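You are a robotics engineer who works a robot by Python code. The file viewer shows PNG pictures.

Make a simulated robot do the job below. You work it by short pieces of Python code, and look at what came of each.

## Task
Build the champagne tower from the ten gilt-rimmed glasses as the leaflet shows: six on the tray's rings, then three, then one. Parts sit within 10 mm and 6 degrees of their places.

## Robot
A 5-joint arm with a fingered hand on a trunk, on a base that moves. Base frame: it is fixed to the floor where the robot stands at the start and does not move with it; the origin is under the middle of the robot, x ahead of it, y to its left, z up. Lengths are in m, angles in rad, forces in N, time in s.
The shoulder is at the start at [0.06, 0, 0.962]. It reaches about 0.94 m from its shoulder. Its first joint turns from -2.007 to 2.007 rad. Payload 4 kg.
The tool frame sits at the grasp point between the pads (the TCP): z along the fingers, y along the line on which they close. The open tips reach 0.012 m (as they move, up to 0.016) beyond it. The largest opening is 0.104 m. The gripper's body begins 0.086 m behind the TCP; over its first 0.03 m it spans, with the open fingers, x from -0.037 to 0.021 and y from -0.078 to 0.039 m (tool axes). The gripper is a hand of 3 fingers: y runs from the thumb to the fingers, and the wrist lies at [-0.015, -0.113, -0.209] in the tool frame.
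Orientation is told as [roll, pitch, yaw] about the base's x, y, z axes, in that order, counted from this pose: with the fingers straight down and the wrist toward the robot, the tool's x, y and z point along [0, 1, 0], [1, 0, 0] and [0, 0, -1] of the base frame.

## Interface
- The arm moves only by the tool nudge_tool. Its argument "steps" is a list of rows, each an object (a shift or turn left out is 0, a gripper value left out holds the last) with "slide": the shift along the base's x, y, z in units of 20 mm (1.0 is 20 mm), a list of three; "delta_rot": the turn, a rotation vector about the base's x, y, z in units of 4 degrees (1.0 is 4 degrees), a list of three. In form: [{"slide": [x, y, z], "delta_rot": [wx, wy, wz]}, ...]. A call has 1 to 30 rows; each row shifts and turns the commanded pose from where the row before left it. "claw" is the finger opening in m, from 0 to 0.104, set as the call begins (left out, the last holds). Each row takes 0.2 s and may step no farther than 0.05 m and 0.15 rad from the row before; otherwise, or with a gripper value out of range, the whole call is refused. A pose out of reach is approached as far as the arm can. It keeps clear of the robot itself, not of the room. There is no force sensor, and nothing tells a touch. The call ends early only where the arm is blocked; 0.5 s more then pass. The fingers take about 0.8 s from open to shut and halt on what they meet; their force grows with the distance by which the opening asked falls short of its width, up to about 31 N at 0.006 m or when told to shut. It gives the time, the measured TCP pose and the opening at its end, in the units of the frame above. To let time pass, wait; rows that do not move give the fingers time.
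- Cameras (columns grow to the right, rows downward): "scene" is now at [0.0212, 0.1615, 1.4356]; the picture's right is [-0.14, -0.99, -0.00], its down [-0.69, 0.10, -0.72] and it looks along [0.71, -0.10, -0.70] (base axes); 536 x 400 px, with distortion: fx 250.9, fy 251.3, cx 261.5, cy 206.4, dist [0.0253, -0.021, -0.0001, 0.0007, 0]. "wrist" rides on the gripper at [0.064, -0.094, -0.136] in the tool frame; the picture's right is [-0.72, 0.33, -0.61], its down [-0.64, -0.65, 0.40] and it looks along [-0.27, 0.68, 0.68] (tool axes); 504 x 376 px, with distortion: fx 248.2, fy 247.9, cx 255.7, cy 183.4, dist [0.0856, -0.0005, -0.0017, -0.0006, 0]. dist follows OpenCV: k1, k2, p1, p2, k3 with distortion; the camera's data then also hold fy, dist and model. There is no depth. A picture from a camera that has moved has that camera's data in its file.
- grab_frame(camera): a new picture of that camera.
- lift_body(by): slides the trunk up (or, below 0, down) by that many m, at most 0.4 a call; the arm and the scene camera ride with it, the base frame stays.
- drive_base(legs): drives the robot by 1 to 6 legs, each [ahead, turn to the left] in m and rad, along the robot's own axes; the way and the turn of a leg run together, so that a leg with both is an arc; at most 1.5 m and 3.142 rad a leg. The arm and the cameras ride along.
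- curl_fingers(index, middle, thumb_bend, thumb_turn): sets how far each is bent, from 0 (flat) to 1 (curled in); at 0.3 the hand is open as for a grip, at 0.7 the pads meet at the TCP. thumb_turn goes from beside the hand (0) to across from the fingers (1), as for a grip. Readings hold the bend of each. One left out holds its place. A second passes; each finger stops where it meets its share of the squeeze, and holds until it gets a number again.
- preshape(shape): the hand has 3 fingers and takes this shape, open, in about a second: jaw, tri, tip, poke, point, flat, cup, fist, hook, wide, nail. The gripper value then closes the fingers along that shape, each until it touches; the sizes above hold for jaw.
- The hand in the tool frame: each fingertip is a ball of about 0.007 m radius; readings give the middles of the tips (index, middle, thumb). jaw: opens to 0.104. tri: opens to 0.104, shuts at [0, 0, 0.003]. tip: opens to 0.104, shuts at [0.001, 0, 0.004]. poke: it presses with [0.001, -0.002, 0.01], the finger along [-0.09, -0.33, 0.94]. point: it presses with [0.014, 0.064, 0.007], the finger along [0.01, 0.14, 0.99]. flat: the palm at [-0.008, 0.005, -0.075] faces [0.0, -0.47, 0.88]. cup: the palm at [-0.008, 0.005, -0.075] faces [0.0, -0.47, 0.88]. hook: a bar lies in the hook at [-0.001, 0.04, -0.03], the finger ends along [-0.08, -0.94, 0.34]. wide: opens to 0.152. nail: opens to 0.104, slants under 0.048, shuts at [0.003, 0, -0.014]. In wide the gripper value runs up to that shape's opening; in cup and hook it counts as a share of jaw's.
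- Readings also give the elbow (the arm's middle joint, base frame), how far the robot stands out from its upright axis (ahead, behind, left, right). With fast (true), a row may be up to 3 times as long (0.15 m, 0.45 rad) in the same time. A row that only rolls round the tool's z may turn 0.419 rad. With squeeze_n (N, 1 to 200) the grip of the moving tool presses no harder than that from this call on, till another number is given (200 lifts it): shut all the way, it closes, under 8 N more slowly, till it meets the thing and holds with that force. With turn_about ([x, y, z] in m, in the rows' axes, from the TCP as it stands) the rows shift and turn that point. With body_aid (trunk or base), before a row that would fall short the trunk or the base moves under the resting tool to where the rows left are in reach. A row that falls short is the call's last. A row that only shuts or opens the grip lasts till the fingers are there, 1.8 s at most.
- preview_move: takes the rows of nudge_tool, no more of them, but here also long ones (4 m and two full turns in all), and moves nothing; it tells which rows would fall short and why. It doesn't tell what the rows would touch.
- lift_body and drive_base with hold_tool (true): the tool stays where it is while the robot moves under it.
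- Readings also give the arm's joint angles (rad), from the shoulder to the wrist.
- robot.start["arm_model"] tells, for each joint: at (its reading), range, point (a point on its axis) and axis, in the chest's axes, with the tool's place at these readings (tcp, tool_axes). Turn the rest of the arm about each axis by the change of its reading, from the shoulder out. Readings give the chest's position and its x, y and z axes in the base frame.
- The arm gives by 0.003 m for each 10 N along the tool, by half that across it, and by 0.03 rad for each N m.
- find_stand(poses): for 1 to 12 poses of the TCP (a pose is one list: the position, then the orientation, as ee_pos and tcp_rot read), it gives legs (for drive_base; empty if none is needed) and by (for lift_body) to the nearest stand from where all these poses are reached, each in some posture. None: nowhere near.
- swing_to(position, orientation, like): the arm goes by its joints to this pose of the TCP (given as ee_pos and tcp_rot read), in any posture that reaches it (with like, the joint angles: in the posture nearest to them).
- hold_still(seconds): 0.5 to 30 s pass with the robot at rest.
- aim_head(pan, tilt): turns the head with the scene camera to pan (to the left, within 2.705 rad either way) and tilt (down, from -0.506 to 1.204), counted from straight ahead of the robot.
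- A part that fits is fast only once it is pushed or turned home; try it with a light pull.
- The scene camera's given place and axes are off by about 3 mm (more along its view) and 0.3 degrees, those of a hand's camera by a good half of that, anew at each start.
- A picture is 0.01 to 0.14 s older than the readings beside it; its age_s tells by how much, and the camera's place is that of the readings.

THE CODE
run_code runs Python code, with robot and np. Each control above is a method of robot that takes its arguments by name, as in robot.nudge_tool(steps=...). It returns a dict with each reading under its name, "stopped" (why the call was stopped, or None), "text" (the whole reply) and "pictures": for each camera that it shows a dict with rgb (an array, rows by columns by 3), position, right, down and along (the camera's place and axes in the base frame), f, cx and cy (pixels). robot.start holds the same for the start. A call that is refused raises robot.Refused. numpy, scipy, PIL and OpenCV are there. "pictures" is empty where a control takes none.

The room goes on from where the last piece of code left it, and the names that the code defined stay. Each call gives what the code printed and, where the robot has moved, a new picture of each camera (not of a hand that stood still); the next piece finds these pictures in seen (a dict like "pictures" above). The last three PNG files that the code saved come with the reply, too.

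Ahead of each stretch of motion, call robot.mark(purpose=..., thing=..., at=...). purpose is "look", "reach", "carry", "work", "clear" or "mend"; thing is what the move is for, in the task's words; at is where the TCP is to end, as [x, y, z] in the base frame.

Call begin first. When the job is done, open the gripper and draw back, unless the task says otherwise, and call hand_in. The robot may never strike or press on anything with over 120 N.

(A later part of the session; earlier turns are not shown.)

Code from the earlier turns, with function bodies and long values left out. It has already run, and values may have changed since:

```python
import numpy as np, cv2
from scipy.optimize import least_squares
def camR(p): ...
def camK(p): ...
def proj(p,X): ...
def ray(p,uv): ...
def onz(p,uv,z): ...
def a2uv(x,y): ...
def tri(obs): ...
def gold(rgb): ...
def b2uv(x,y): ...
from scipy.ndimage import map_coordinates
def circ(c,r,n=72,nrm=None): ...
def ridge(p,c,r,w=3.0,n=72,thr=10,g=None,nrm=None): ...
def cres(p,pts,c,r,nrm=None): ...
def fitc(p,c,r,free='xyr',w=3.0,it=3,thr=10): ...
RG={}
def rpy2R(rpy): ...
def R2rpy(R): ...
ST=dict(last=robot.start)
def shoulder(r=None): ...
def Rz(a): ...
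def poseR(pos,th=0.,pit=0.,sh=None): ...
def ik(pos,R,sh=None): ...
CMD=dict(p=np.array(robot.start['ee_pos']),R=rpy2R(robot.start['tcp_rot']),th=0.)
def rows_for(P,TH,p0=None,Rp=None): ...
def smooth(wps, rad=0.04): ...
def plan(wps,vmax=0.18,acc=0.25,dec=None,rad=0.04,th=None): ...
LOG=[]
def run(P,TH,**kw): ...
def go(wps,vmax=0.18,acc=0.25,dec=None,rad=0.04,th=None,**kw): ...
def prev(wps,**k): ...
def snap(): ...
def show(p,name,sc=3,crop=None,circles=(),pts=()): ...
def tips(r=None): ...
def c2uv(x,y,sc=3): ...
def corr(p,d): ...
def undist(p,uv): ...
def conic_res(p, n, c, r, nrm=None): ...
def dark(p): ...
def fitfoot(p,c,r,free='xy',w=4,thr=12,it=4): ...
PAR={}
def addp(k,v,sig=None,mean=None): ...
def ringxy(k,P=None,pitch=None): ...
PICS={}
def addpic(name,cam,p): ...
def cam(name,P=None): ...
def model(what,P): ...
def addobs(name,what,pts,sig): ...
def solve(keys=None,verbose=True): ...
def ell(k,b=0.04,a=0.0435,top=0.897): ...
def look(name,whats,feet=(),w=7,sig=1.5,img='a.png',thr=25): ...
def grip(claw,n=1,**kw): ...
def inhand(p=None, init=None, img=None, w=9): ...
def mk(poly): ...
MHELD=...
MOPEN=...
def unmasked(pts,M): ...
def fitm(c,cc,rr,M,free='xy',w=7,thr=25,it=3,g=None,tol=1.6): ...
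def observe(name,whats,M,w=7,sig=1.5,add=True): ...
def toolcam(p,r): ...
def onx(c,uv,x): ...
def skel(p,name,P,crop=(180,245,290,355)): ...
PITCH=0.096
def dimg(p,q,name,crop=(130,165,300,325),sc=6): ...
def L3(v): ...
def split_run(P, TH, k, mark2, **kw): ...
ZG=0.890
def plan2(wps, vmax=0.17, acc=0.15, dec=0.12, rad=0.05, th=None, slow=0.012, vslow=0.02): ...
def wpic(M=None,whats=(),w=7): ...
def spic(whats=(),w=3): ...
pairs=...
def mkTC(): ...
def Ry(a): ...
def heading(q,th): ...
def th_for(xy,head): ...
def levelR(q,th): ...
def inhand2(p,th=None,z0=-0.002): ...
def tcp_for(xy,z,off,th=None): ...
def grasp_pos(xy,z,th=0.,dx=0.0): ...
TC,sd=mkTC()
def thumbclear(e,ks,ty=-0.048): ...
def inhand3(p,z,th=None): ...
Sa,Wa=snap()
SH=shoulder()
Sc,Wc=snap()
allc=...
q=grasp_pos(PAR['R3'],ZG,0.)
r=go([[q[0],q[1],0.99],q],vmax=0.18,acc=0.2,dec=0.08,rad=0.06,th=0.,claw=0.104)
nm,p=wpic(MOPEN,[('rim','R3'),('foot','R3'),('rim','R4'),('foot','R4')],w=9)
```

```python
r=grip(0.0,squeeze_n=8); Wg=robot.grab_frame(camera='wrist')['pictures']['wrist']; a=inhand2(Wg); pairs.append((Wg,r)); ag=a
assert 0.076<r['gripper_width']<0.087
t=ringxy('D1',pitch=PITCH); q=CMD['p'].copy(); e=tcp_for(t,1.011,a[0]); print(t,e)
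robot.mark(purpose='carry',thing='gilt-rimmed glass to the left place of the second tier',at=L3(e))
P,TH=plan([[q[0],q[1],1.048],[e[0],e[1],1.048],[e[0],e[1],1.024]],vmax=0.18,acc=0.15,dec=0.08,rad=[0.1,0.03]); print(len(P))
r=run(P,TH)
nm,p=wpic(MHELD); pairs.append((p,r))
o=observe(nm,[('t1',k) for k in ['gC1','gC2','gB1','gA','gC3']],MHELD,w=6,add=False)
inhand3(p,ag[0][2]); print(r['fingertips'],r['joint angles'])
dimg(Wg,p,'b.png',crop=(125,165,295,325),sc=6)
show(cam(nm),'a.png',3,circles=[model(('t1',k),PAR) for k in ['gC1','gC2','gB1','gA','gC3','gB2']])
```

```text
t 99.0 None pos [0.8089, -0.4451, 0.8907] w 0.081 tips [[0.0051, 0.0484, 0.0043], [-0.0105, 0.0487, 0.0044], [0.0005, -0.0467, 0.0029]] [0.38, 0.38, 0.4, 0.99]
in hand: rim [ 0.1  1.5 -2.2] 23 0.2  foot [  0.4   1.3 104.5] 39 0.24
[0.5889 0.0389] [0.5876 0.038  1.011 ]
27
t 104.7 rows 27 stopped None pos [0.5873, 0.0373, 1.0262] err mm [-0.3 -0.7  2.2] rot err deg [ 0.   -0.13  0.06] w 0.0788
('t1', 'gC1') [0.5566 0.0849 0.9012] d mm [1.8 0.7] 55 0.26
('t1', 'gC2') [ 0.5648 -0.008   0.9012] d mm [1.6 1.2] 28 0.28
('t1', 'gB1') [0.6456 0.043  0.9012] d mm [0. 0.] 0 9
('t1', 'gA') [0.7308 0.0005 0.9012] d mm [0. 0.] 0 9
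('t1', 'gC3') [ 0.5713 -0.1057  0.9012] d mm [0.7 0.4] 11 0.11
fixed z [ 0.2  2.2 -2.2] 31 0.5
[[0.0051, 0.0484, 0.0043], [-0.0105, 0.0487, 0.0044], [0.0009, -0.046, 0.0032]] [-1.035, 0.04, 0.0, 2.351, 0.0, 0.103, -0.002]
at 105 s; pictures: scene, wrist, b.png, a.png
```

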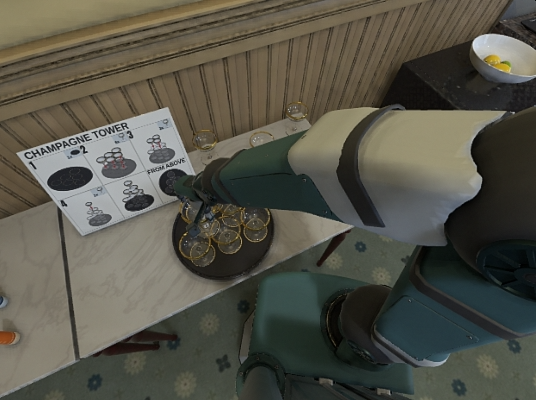

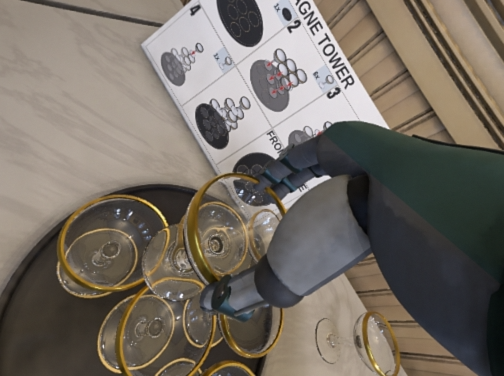

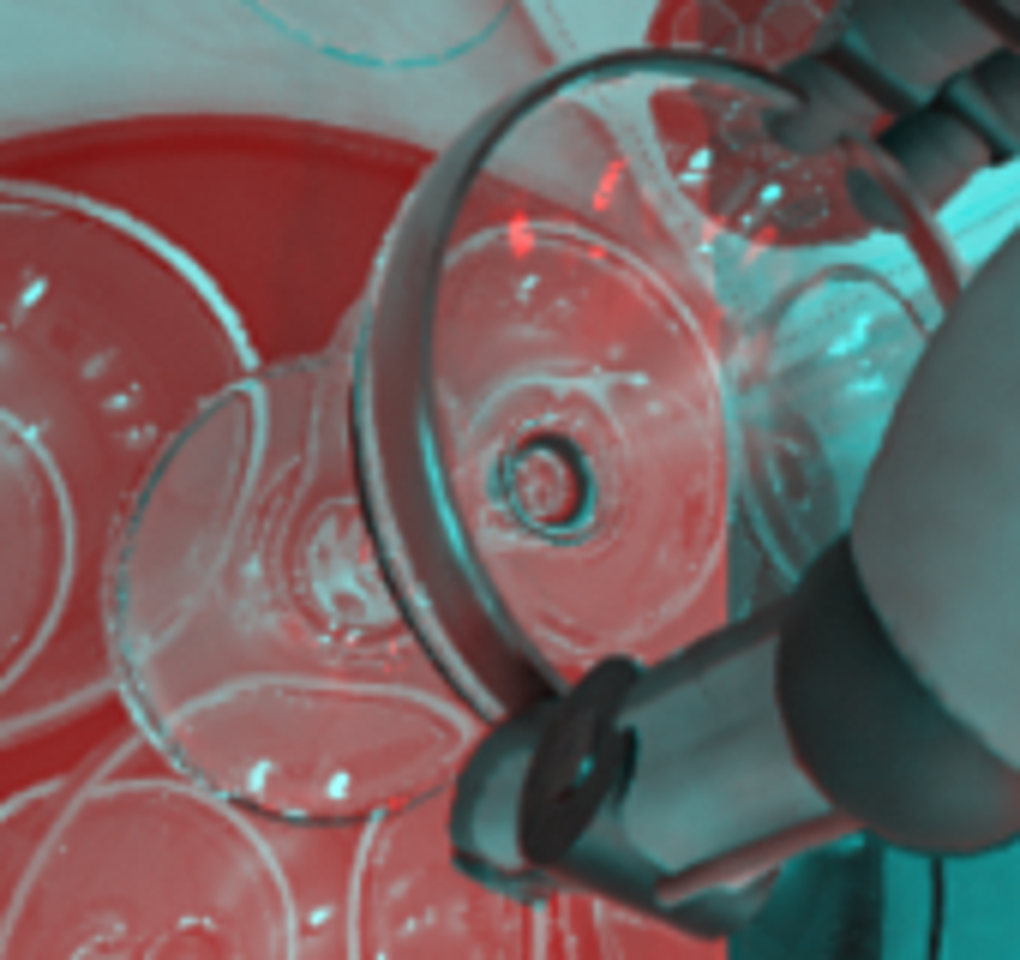

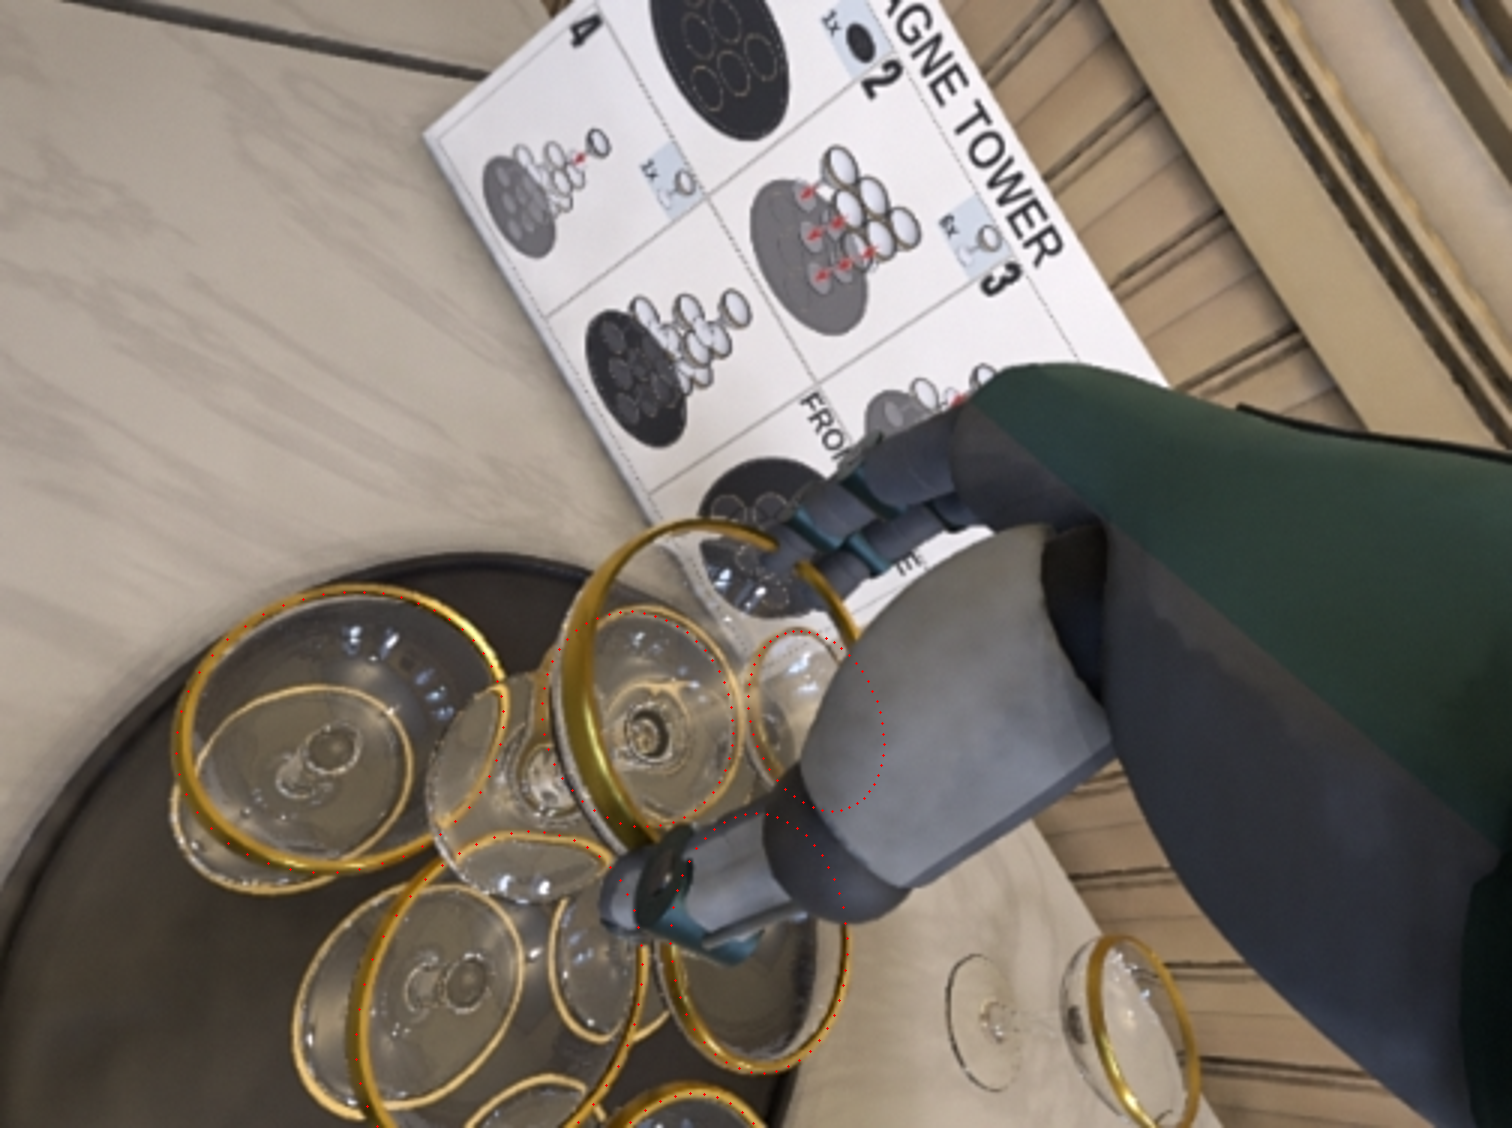

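```python
e=tcp_for(t,1.010,[0.0006,0.0018,0]); print(e)
r=run(*plan2([e],vmax=0.02,acc=0.06,slow=0.008,vslow=0.012))
Wp=robot.grab_frame(camera='wrist')['pictures']['wrist']; inhand3(Wp,ag[0][2]); print(r['fingertips'])
def campose(p,whats,M,w=5):
    # true camera shift against its reading, from known circles
    c=corr(p,PAR['cw']); obs=[]
    for what in whats:
        cc,rr=model(what,PAR)
        v,pts,e_=fitm(c,cc,rr,M,w=3,thr=12,g=dark(c),tol=1.0) if what[0]=='foot' else fitm(c,cc,rr,M,w=w)
        if len(pts)>=12: obs.append((undist(c,pts),cc,rr))
    def f(x):
        q=corr(c,np.r_[0,0,0,x[3:]]); q['position']=c['position']+x[:3]
        return np.concatenate([conic_res(q,n,cc,rr)/1.0 for n,cc,rr in obs]+[x[3:]/0.0015])
    s=least_squares(f,np.zeros(6),x_scale=1e-3); print('camera at',(c['position']+s.x[:3]).round(4),'shift mm',(s.x[:3]*1000).round(1),len(obs)); return c['position']+s.x[:3]
ws=[('t1','gC1'),('t1','gC2'),('t1','gB2'),('foot','R5'),('rim','R5')]
c1=campose(p,ws,MHELD); c2=campose(Wp,ws,MHELD); print('moved mm',(c2-c1)*1000)
dimg(p,Wp,'b.png',crop=(125,165,295,325),sc=6); show(Wp,'a.png',3)
```

```text
[0.5876 0.0375 1.01  ]
t 106.4 rows 7 stopped None pos [0.5879, 0.0374, 1.0103] err mm [ 0.3 -0.1  0.3] rot err deg [ 0.06 -0.23  0.12] w 0.0813
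fixed z [ 0.1  1.9 -2.2] 30 0.52
[[0.0051, 0.0484, 0.0043], [-0.0105, 0.0487, 0.0044], [0.0007, -0.0458, 0.0028]]
camera at [0.4734 0.0488 1.1625] shift mm [-2.  -0.9  0.8] 5
camera at [0.4728 0.0486 1.1472] shift mm [-0.6 -0.5  1.4] 5
moved mm [ -0.6219  -0.1719 -15.2385]
at 106 s; pictures: scene, wrist, b.png, a.png
```

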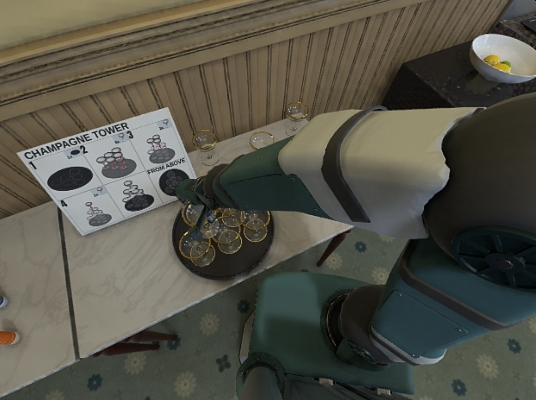

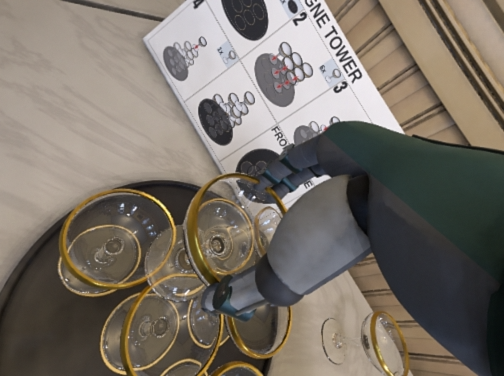

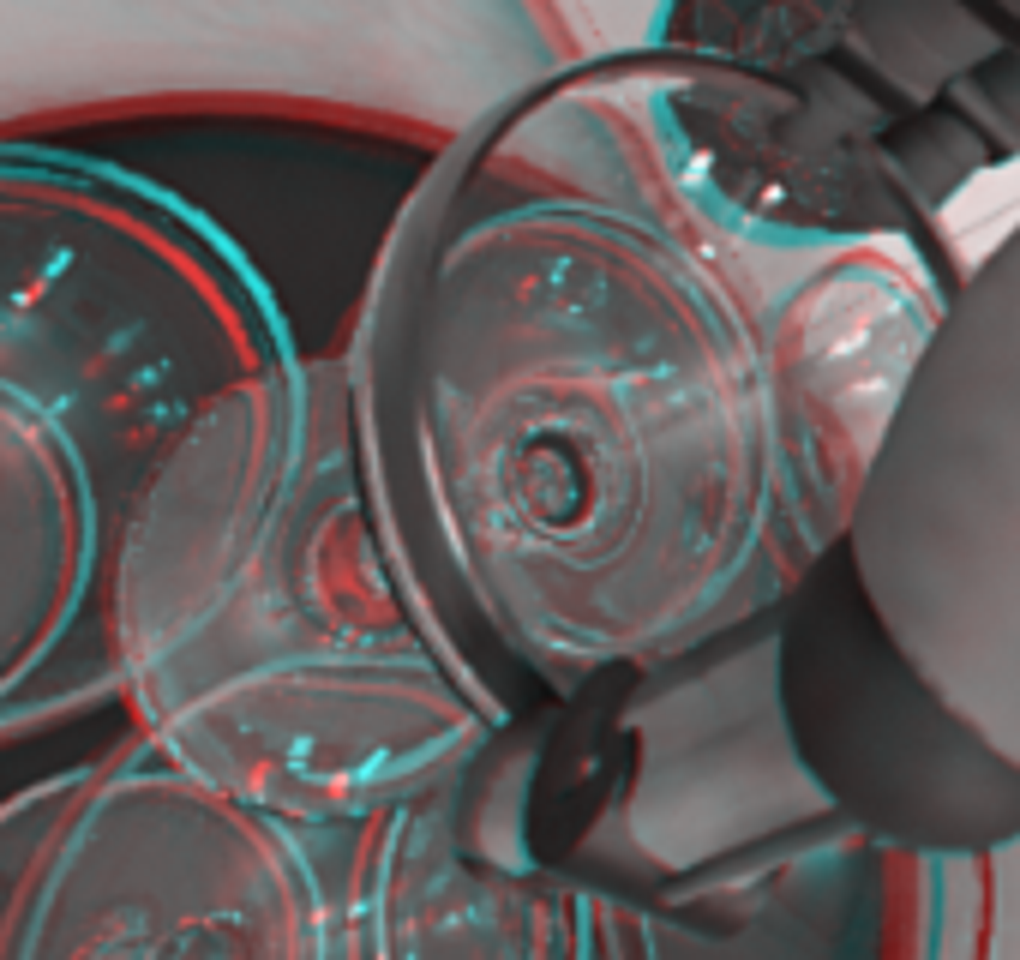

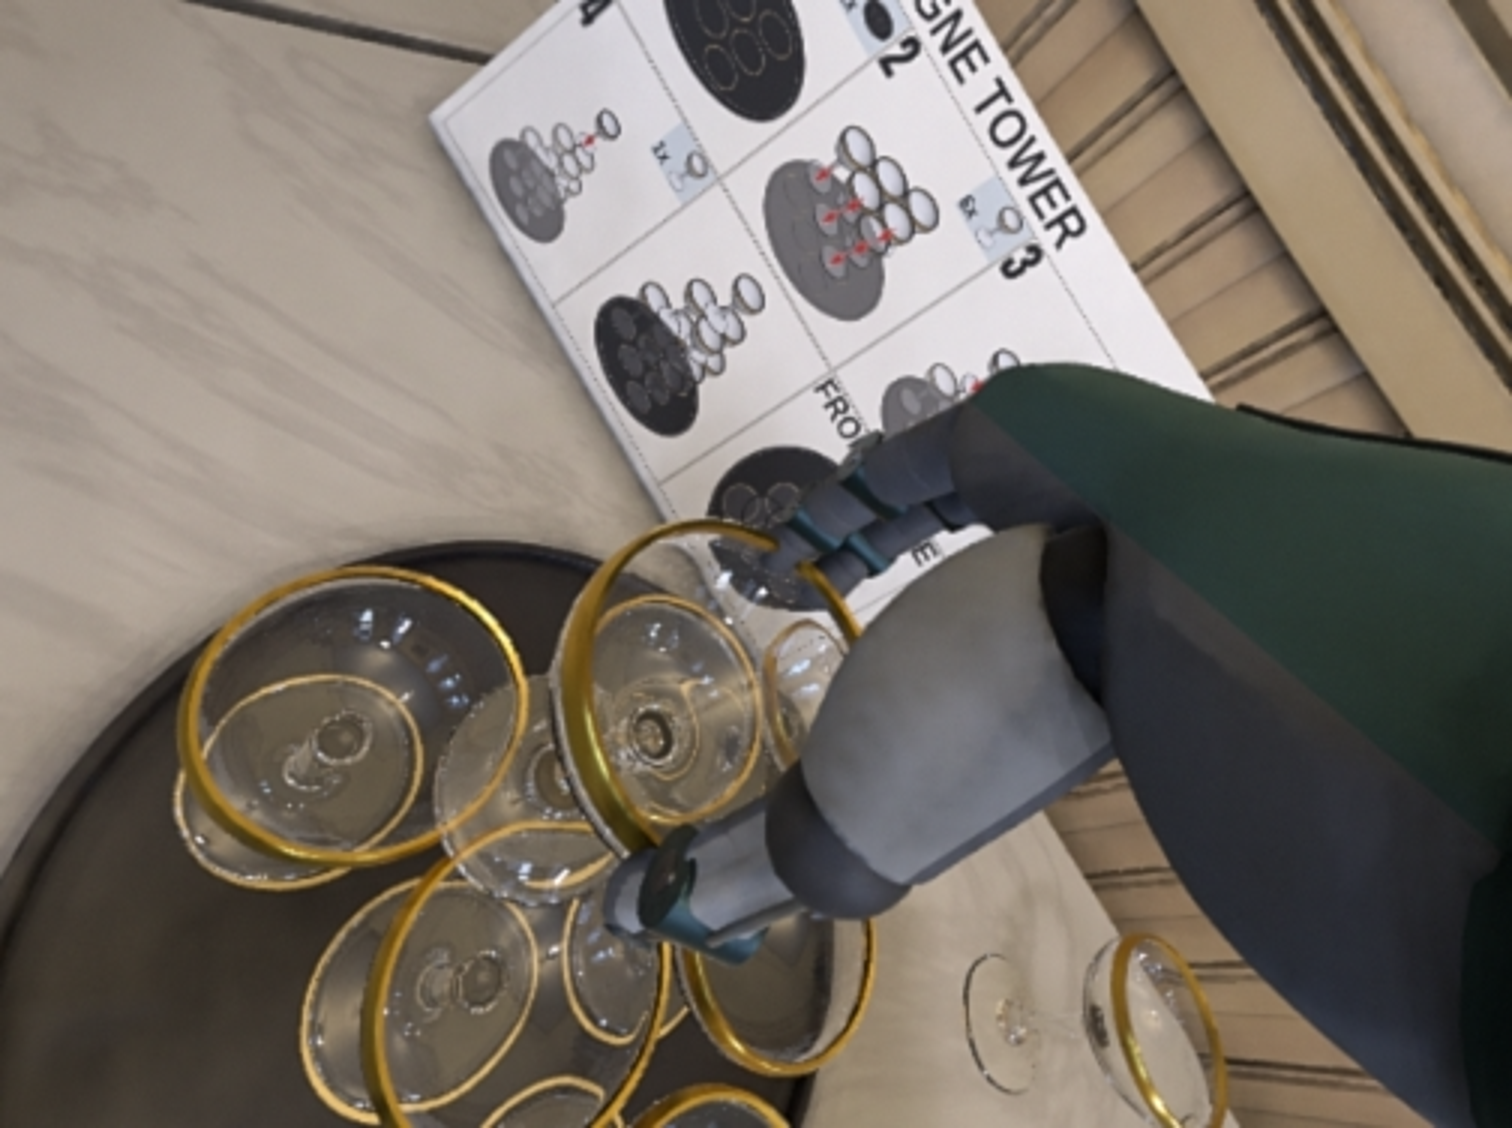

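```python
robot.mark(purpose='clear',thing='gilt-rimmed glass on the second tier, left',at=L3(np.r_[CMD['p'][:2],1.06]))
r=grip(0.104)
nm,p=wpic(MOPEN); pairs.append((p,r)); a=inhand2(p); c3=campose(p,ws,MHELD)
dimg(Wp,p,'b.png',crop=(50,165,300,376),sc=4); show(p,'a.png',3)
```

```text
t 107.7 None pos [0.5868, 0.0358, 1.01] w 0.1028 tips [[0.0062, 0.0557, 0.0038], [-0.0108, 0.0595, 0.0041], [0.0006, -0.0596, 0.0016]] [0.31, 0.3, 0.3, 0.98]
in hand: rim [0.  4.2 0.5] 29 0.26  foot [  1.8   1.3 107.2] 11 0.33
camera at [0.473  0.0484 1.1468] shift mm [-0.7 -0.5  1.5] 5
at 108 s; pictures: scene, wrist, b.png, a.png
```

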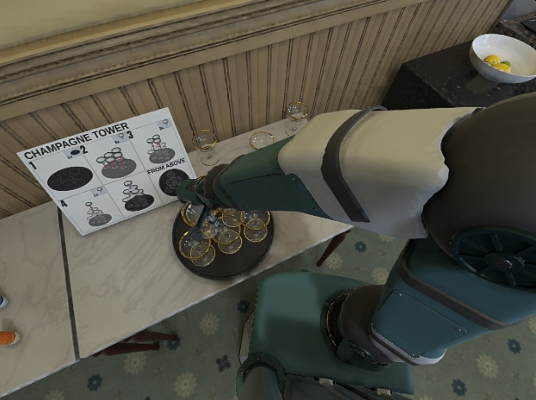

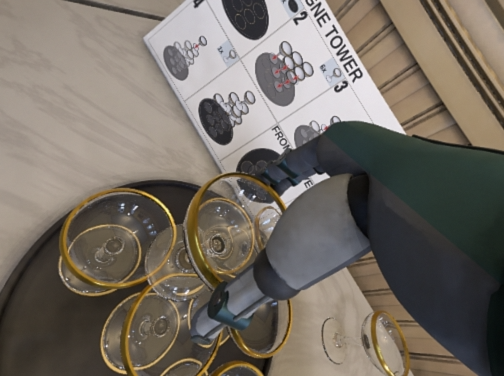

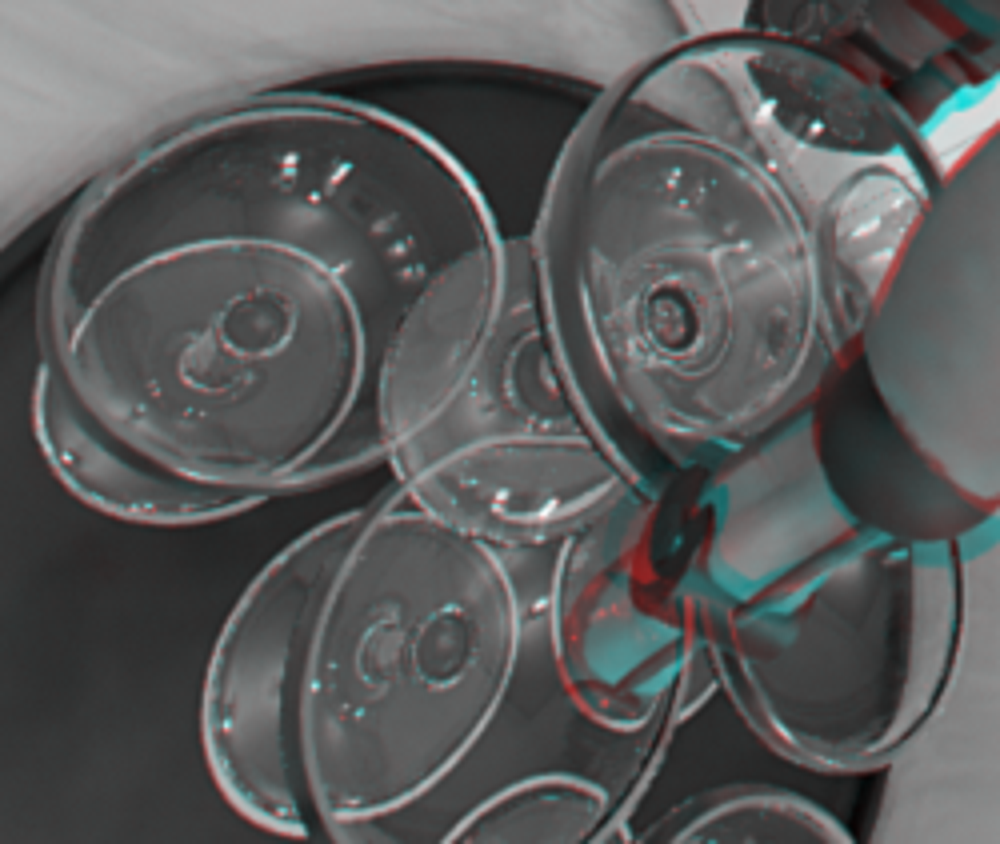

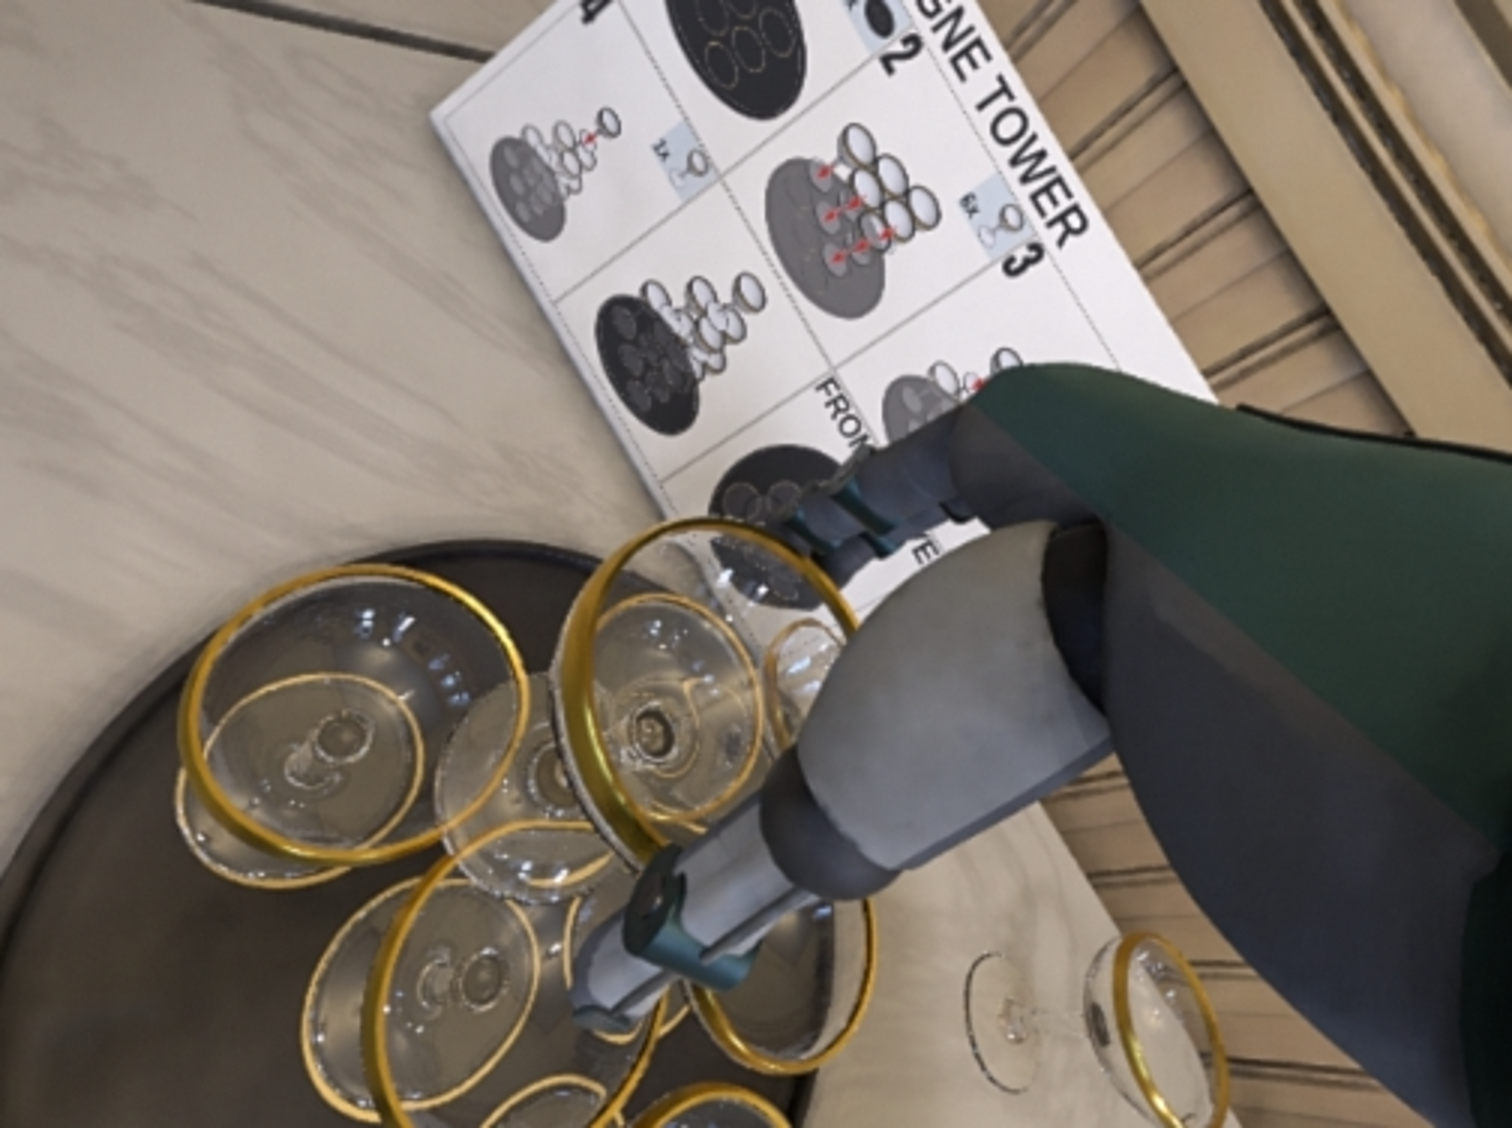

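```python
def samp(c,X):
    uv=proj(c,X); g=c['rgb'].astype(float).mean(2); return map_coordinates(g,[uv[:,1],uv[:,0]],order=1,mode='nearest')
cA=cam('S0'); cB=cam('Sc')
for (z0,z1) in [(0.93,1.02),(1.02,1.08),(1.08,1.14),(1.14,1.2)]:
  for (y0,y1) in [(-0.2,-0.02),(-0.42,-0.24)]:
    Y,Z=np.meshgrid(np.linspace(y0,y1,90),np.linspace(z0,z1,30)); best=[]
    for x0 in np.arange(0.98,1.10,0.002):
        X=np.c_[x0-0.064*Y.ravel(),Y.ravel(),Z.ravel()]; a_=samp(cA,X); b_=samp(cB,X); best.append((np.corrcoef(a_,b_)[0,1],x0))
    print((z0,z1),(y0,y1),np.round(max(best),3))
print(tri([(cA,a2uv(661,85)),(cB,[130+228/6,70+222/6])]))
```

```text
(0.93, 1.02) (-0.2, -0.02) [0.918 1.038]
(0.93, 1.02) (-0.42, -0.24) [0.88  1.054]
(1.02, 1.08) (-0.2, -0.02) [0.899 1.038]
(1.02, 1.08) (-0.42, -0.24) [0.899 1.044]
(1.08, 1.14) (-0.2, -0.02) [0.908 1.024]
(1.08, 1.14) (-0.42, -0.24) [0.897 1.024]
(1.14, 1.2) (-0.2, -0.02) [0.792 1.02 ]
(1.14, 1.2) (-0.42, -0.24) [0.771 1.018]
(array([0.9474, 0.0276, 1.0456]), [array([0.2, 0.1]), array([-0.4, -0.1])])
at 108 s; pictures: none, as the robot has not moved
```

```python
addp('gD1',np.r_[t,1.0135])
q=grasp_pos(PAR['R4'],ZG,0.); p0=CMD['p'].copy()
robot.mark(purpose='reach',thing='gilt-rimmed glass (second of the three)',at=L3(q))
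P,TH=plan([[p0[0],p0[1],1.075],[0.70,-0.11,1.06],[q[0],q[1],0.975],q],vmax=0.22,acc=0.2,dec=0.08,rad=[0.03,0.08,0.045]); print(len(P)); print(P[:8])
r=run(P,TH)
nm,p=wpic(MOPEN,[('rim','R4'),('foot','R4')],w=9); a=inhand2(p); pairs.append((p,r))
print(r['fingertips'],r['joint angles'])
nms,ps=spic([('rim','R6'),('foot','R6'),('rim','R5'),('foot','R5')]); o=observe(nms,[('free','gD1')]+[('t1',k) for k in ['gC1','gC2','gC3','gB2','gA']],None,w=2.5,add=False)
show(cam(nms),'a.png',9,crop=(165,165,285,290),circles=[model(('free','gD1'),PAR)])
```

```text
26
[[ 0.5876  0.0375  1.0153]
 [ 0.5876  0.0375  1.0281]
 [ 0.5877  0.0374  1.0486]
 [ 0.5963  0.0261  1.071 ]
 [ 0.6179 -0.0023  1.071 ]
 [ 0.6435 -0.0359  1.0675]
 [ 0.6696 -0.07    1.0637]
 [ 0.6955 -0.1041  1.0584]]
t 113.3 rows 26 stopped None pos [0.942, -0.4252, 0.8896] err mm [ 0.9  1.  -0.4] rot err deg [-0.16  0.06  0.04] w 0.1028
('rim', 'R4') [ 0.9391 -0.4258  0.8921] d mm [-1.8  0.9] 24 0.18
('foot', 'R4') [ 0.9398 -0.4259  0.7854] d mm [-1.1  0.8] 37 0.14
in hand: rim [-0.4 -1.  -3.6] 25 0.22  foot [ -0.2  -0.7 103.1] 37 0.18
[[0.0064, 0.0573, 0.0031], [-0.0108, 0.0595, 0.0041], [0.0006, -0.0596, 0.0016]] [-0.194, 1.145, 0.0, 0.929, 0.0, 0.421, -0.002]
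('rim', 'R6') [ 0.9333 -0.0507  0.8921] d mm [1.2 0. ] 46 0.09
('foot', 'R6') [ 0.9331 -0.0511  0.7854] d mm [ 1.  -0.3] 32 0.15
('rim', 'R5') [ 0.8487 -0.2408  0.8921] d mm [0.8 0.1] 58 0.08
('foot', 'R5') [ 0.849  -0.2411  0.7854] d mm [ 1.1 -0.2] 27 0.33
('free', 'gD1') [0.5907 0.0375 1.0135] d mm [ 1.8 -1.3] 70 0.17
('t1', 'gC1') [0.556  0.0843 0.9012] d mm [1.2 0. ] 61 0.11
('t1', 'gC2') [ 0.5641 -0.0088  0.9012] d mm [0.9 0.4] 54 0.12
('t1', 'gC3') [ 0.5712 -0.1061  0.9012] d mm [ 0.6 -0. ] 60 0.11
('t1', 'gB2') [ 0.6509 -0.0529  0.9012] d mm [1.2 0.4] 53 0.16
('t1', 'gA') [0.7321 0.0003 0.9012] d mm [ 1.4 -0.2] 46 0.25
at 113 s; pictures: scene, wrist, a.png
```

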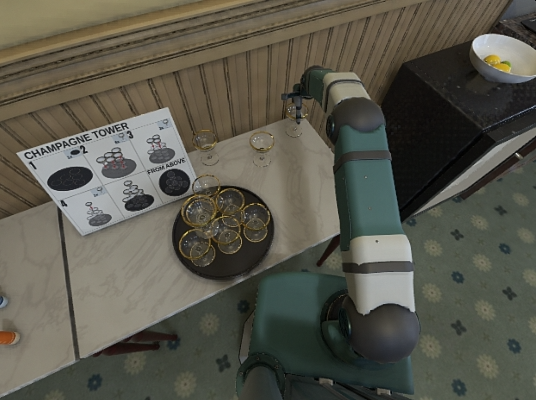

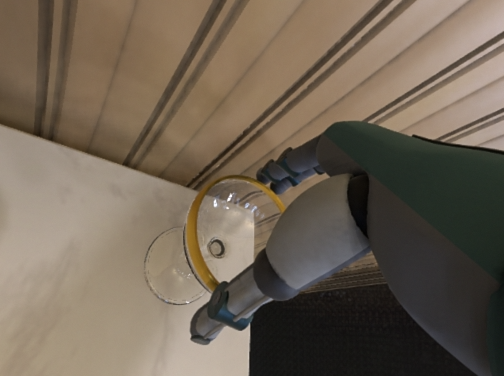

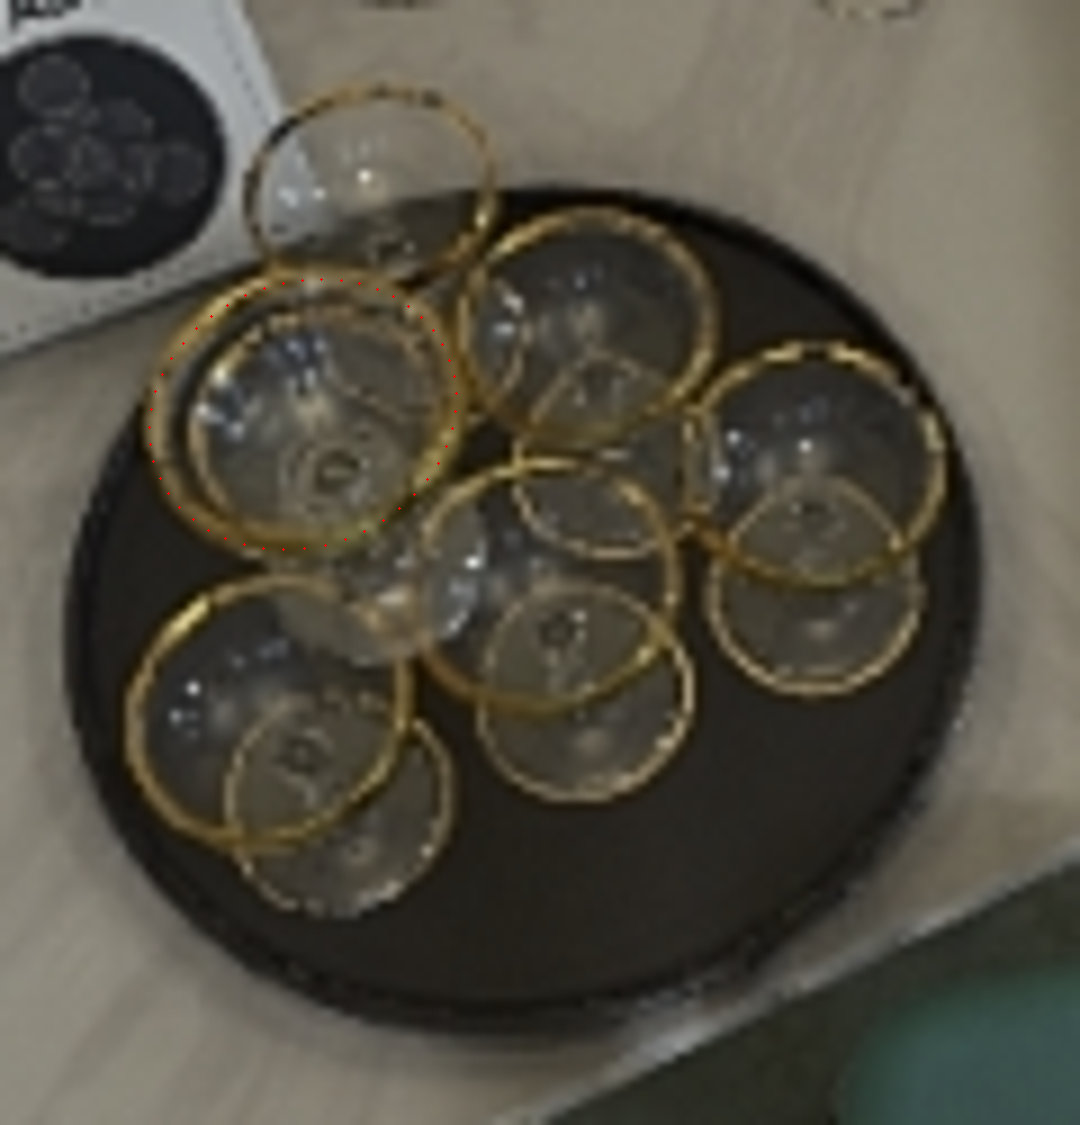

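```python
PAR['gD1']=np.array([0.5896,0.0375,1.0135])
r=grip(0.0,squeeze_n=8); Wg=robot.grab_frame(camera='wrist')['pictures']['wrist']; ag=inhand2(Wg); pairs.append((Wg,r))
assert 0.076<r['gripper_width']<0.087
t=ringxy('D2',pitch=PITCH)+[0,-0.001]; q=CMD['p'].copy(); e=tcp_for(t,1.009,ag[0]); print(t,e)
robot.mark(purpose='carry',thing='gilt-rimmed glass to the right place of the second tier',at=L3(e))
P,TH=plan([[q[0]-0.005,q[1]+0.003,1.048],[e[0]+0.002,e[1]-0.006,1.048],[e[0],e[1]-0.002,1.022]],vmax=0.18,acc=0.15,dec=0.08,rad=[0.1,0.03]); print(len(P))
r=run(P,TH)
nm,p=wpic(MHELD); pairs.append((p,r))
o=observe(nm,[('t1',k) for k in ['gC1','gC2','gC3','gB2']]+[('free','gD1')],MHELD,w=8,add=False)
inhand3(p,ag[0][2]); print(r['fingertips'],r['joint angles'])
dimg(Wg,p,'b.png',crop=(125,165,295,325),sc=6)
show(cam(nm),'a.png',3,circles=[model(('t1',k),PAR) for k in ['gC1','gC2','gB1','gA','gC3','gB2']]+[model(('free','gD1'),PAR)])
```

```text
t 115.2 None pos [0.9418, -0.425, 0.89] w 0.0914 tips [[0.0055, 0.0489, 0.0057], [-0.0112, 0.0456, 0.004], [0.0, -0.0496, 0.0041]] [0.36, 0.4, 0.32, 0.98]
in hand: rim [-0.7 -1.2 -3.6] 23 0.24  foot [ -0.4  -0.5 103.1] 38 0.32
Traceback (most recent call last):
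  File "code49", line 4, in <module>
    assert 0.076<r['gripper_width']<0.087
           ^^^^^^^^^^^^^^^^^^^^^^^^^^^^^^
AssertionError
at 115 s; pictures: scene, wrist
```

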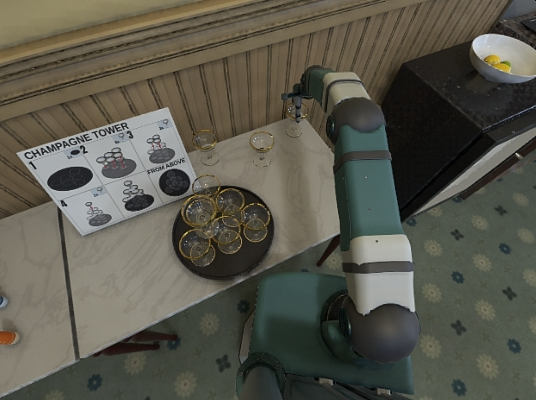

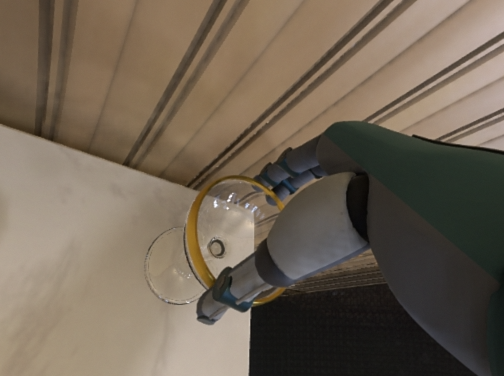

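```python
c=dict(TC); c['rgb']=Wg['rgb']
show(c,'a.png',8,crop=(170,150,330,335),pts=r['fingertips'],circles=[(ag[0]+[0,0,-0.0035],0.0436)])
for x in (0.009,): print('disc',onx(TC,[221,283],x))
Wn=robot.grab_frame(camera='wrist')['pictures']['wrist']; dimg(Wg,Wn,'b.png',crop=(170,150,330,335),sc=5)
print(r['text'])
```

```text
disc [ 0.009  -0.0445 -0.0152]
time_s: 115.2
ee_pos: [0.9418, -0.425, 0.89]
tcp_rot: [-0.003, 0.002, -0.342]
gripper_width: 0.0914
shape: jaw
bend: [0.36, 0.4, 0.32, 0.98]
fingertips: [[0.0055, 0.0489, 0.0057], [-0.0112, 0.0456, 0.004], [0.0, -0.0496, 0.0041]]
joint angles: [-0.194, 1.145, 0.0, 0.927, 0.0, 0.424, -0.002]
elbow: [0.5194, -0.2929, 1.2372]
joints allow a turn about the tool's z of: [0.0, 0.0]
trunk travel left (down, up): [-0.644, 0.346]
robot x, y, heading: [0.1646, -0.1545, -0.533]
stands out: [0.885, 0.286, 0.326, 0.326]
chest position: [0.1621, -0.152, 1.1313]
chest axes: [[0.8594, -0.5114, 0.0], [0.5114, 0.8594, -0.0001], [0.0, 0.0001, 1.0]]
head pan, tilt: [0.15, 1.08]
at 115 s; pictures: a.png, b.png
```

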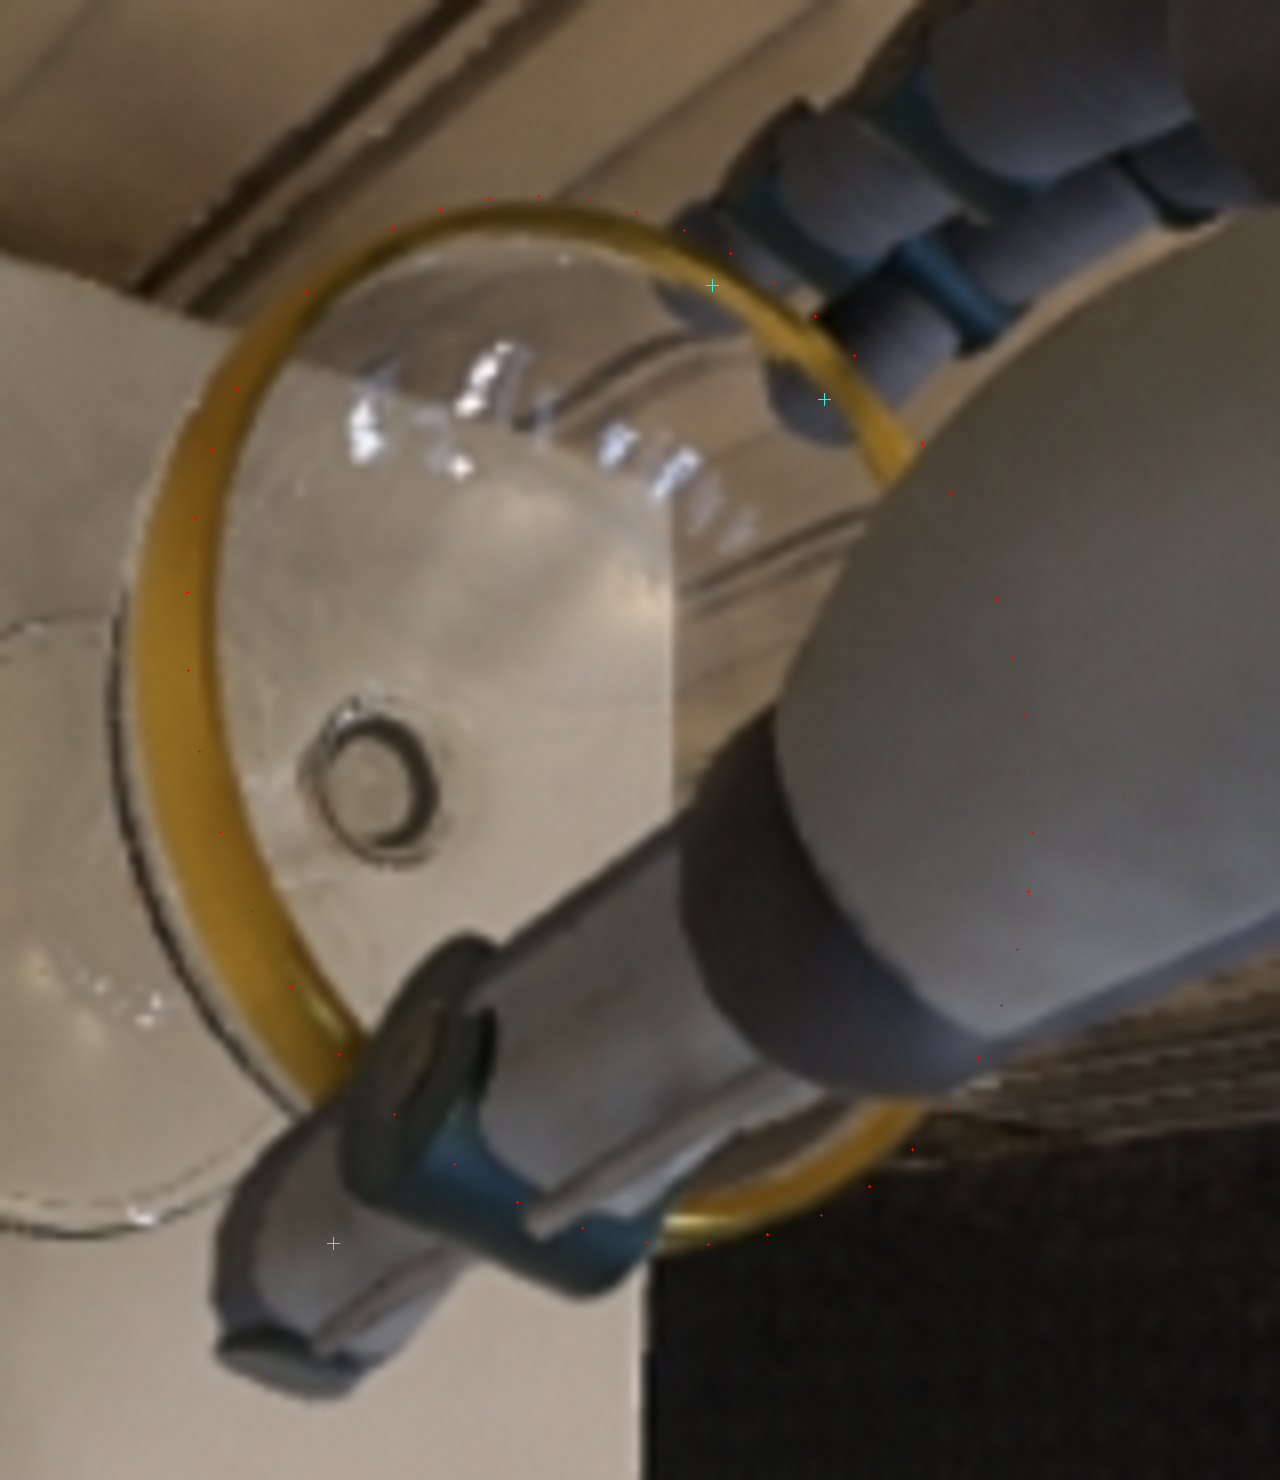

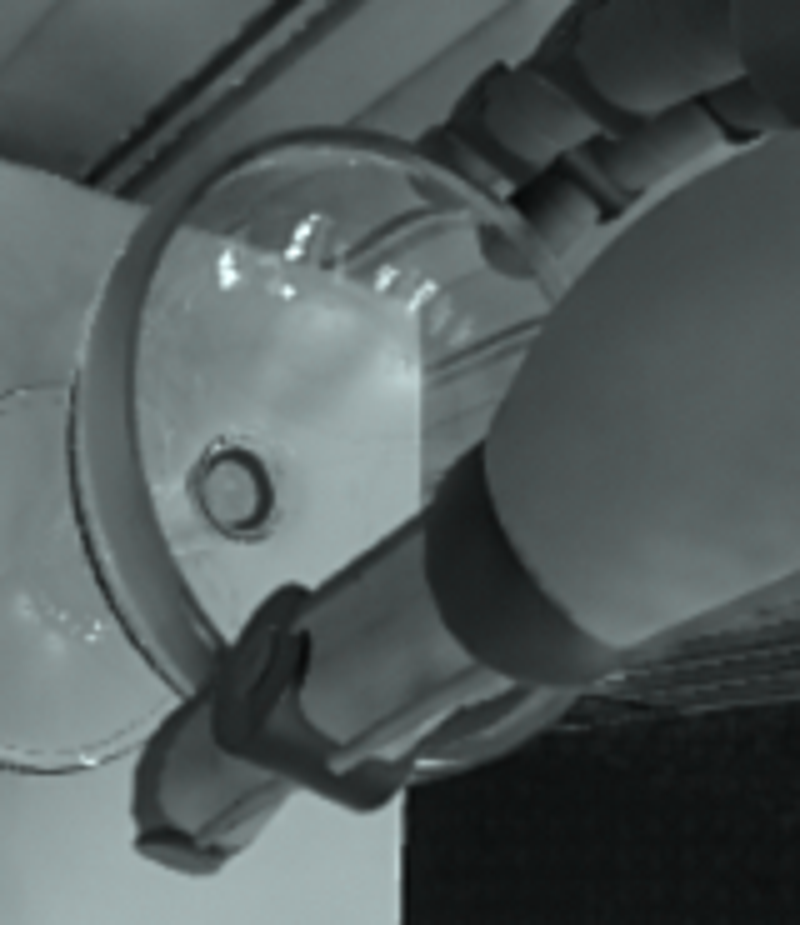

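```python
t=ringxy('D2',pitch=PITCH)+[0,-0.001]; q=CMD['p'].copy(); e=tcp_for(t,1.009,ag[0]); print(t,e)
robot.mark(purpose='carry',thing='gilt-rimmed glass to the right place of the second tier',at=L3(e))
r=go([q+[0,0,0.010]],vmax=0.03,acc=0.06,dec=0.1)
p=robot.grab_frame(camera='wrist')['pictures']['wrist']; a=inhand2(p); print(r['fingertips'],r['bend'])
dimg(Wg,p,'b.png',crop=(125,150,330,335),sc=5)
```

```text
[ 0.5951 -0.058 ] [ 0.596 -0.057  1.009]
t 116.3 rows 4 stopped None pos [0.9399, -0.4276, 0.9004] err mm [-1.2 -1.4  0.4] rot err deg [-0.16  0.06  0.04] w 0.0903
in hand: rim [-0.2 -1.4 -3. ] 23 0.29  foot [ -2.3  -2.8 103.7] 35 0.24
[[0.0054, 0.0492, 0.0063], [-0.0112, 0.0456, 0.004], [0.0, -0.0496, 0.0041]] [0.36, 0.4, 0.34, 0.98]
at 116 s; pictures: scene, wrist, b.png
```

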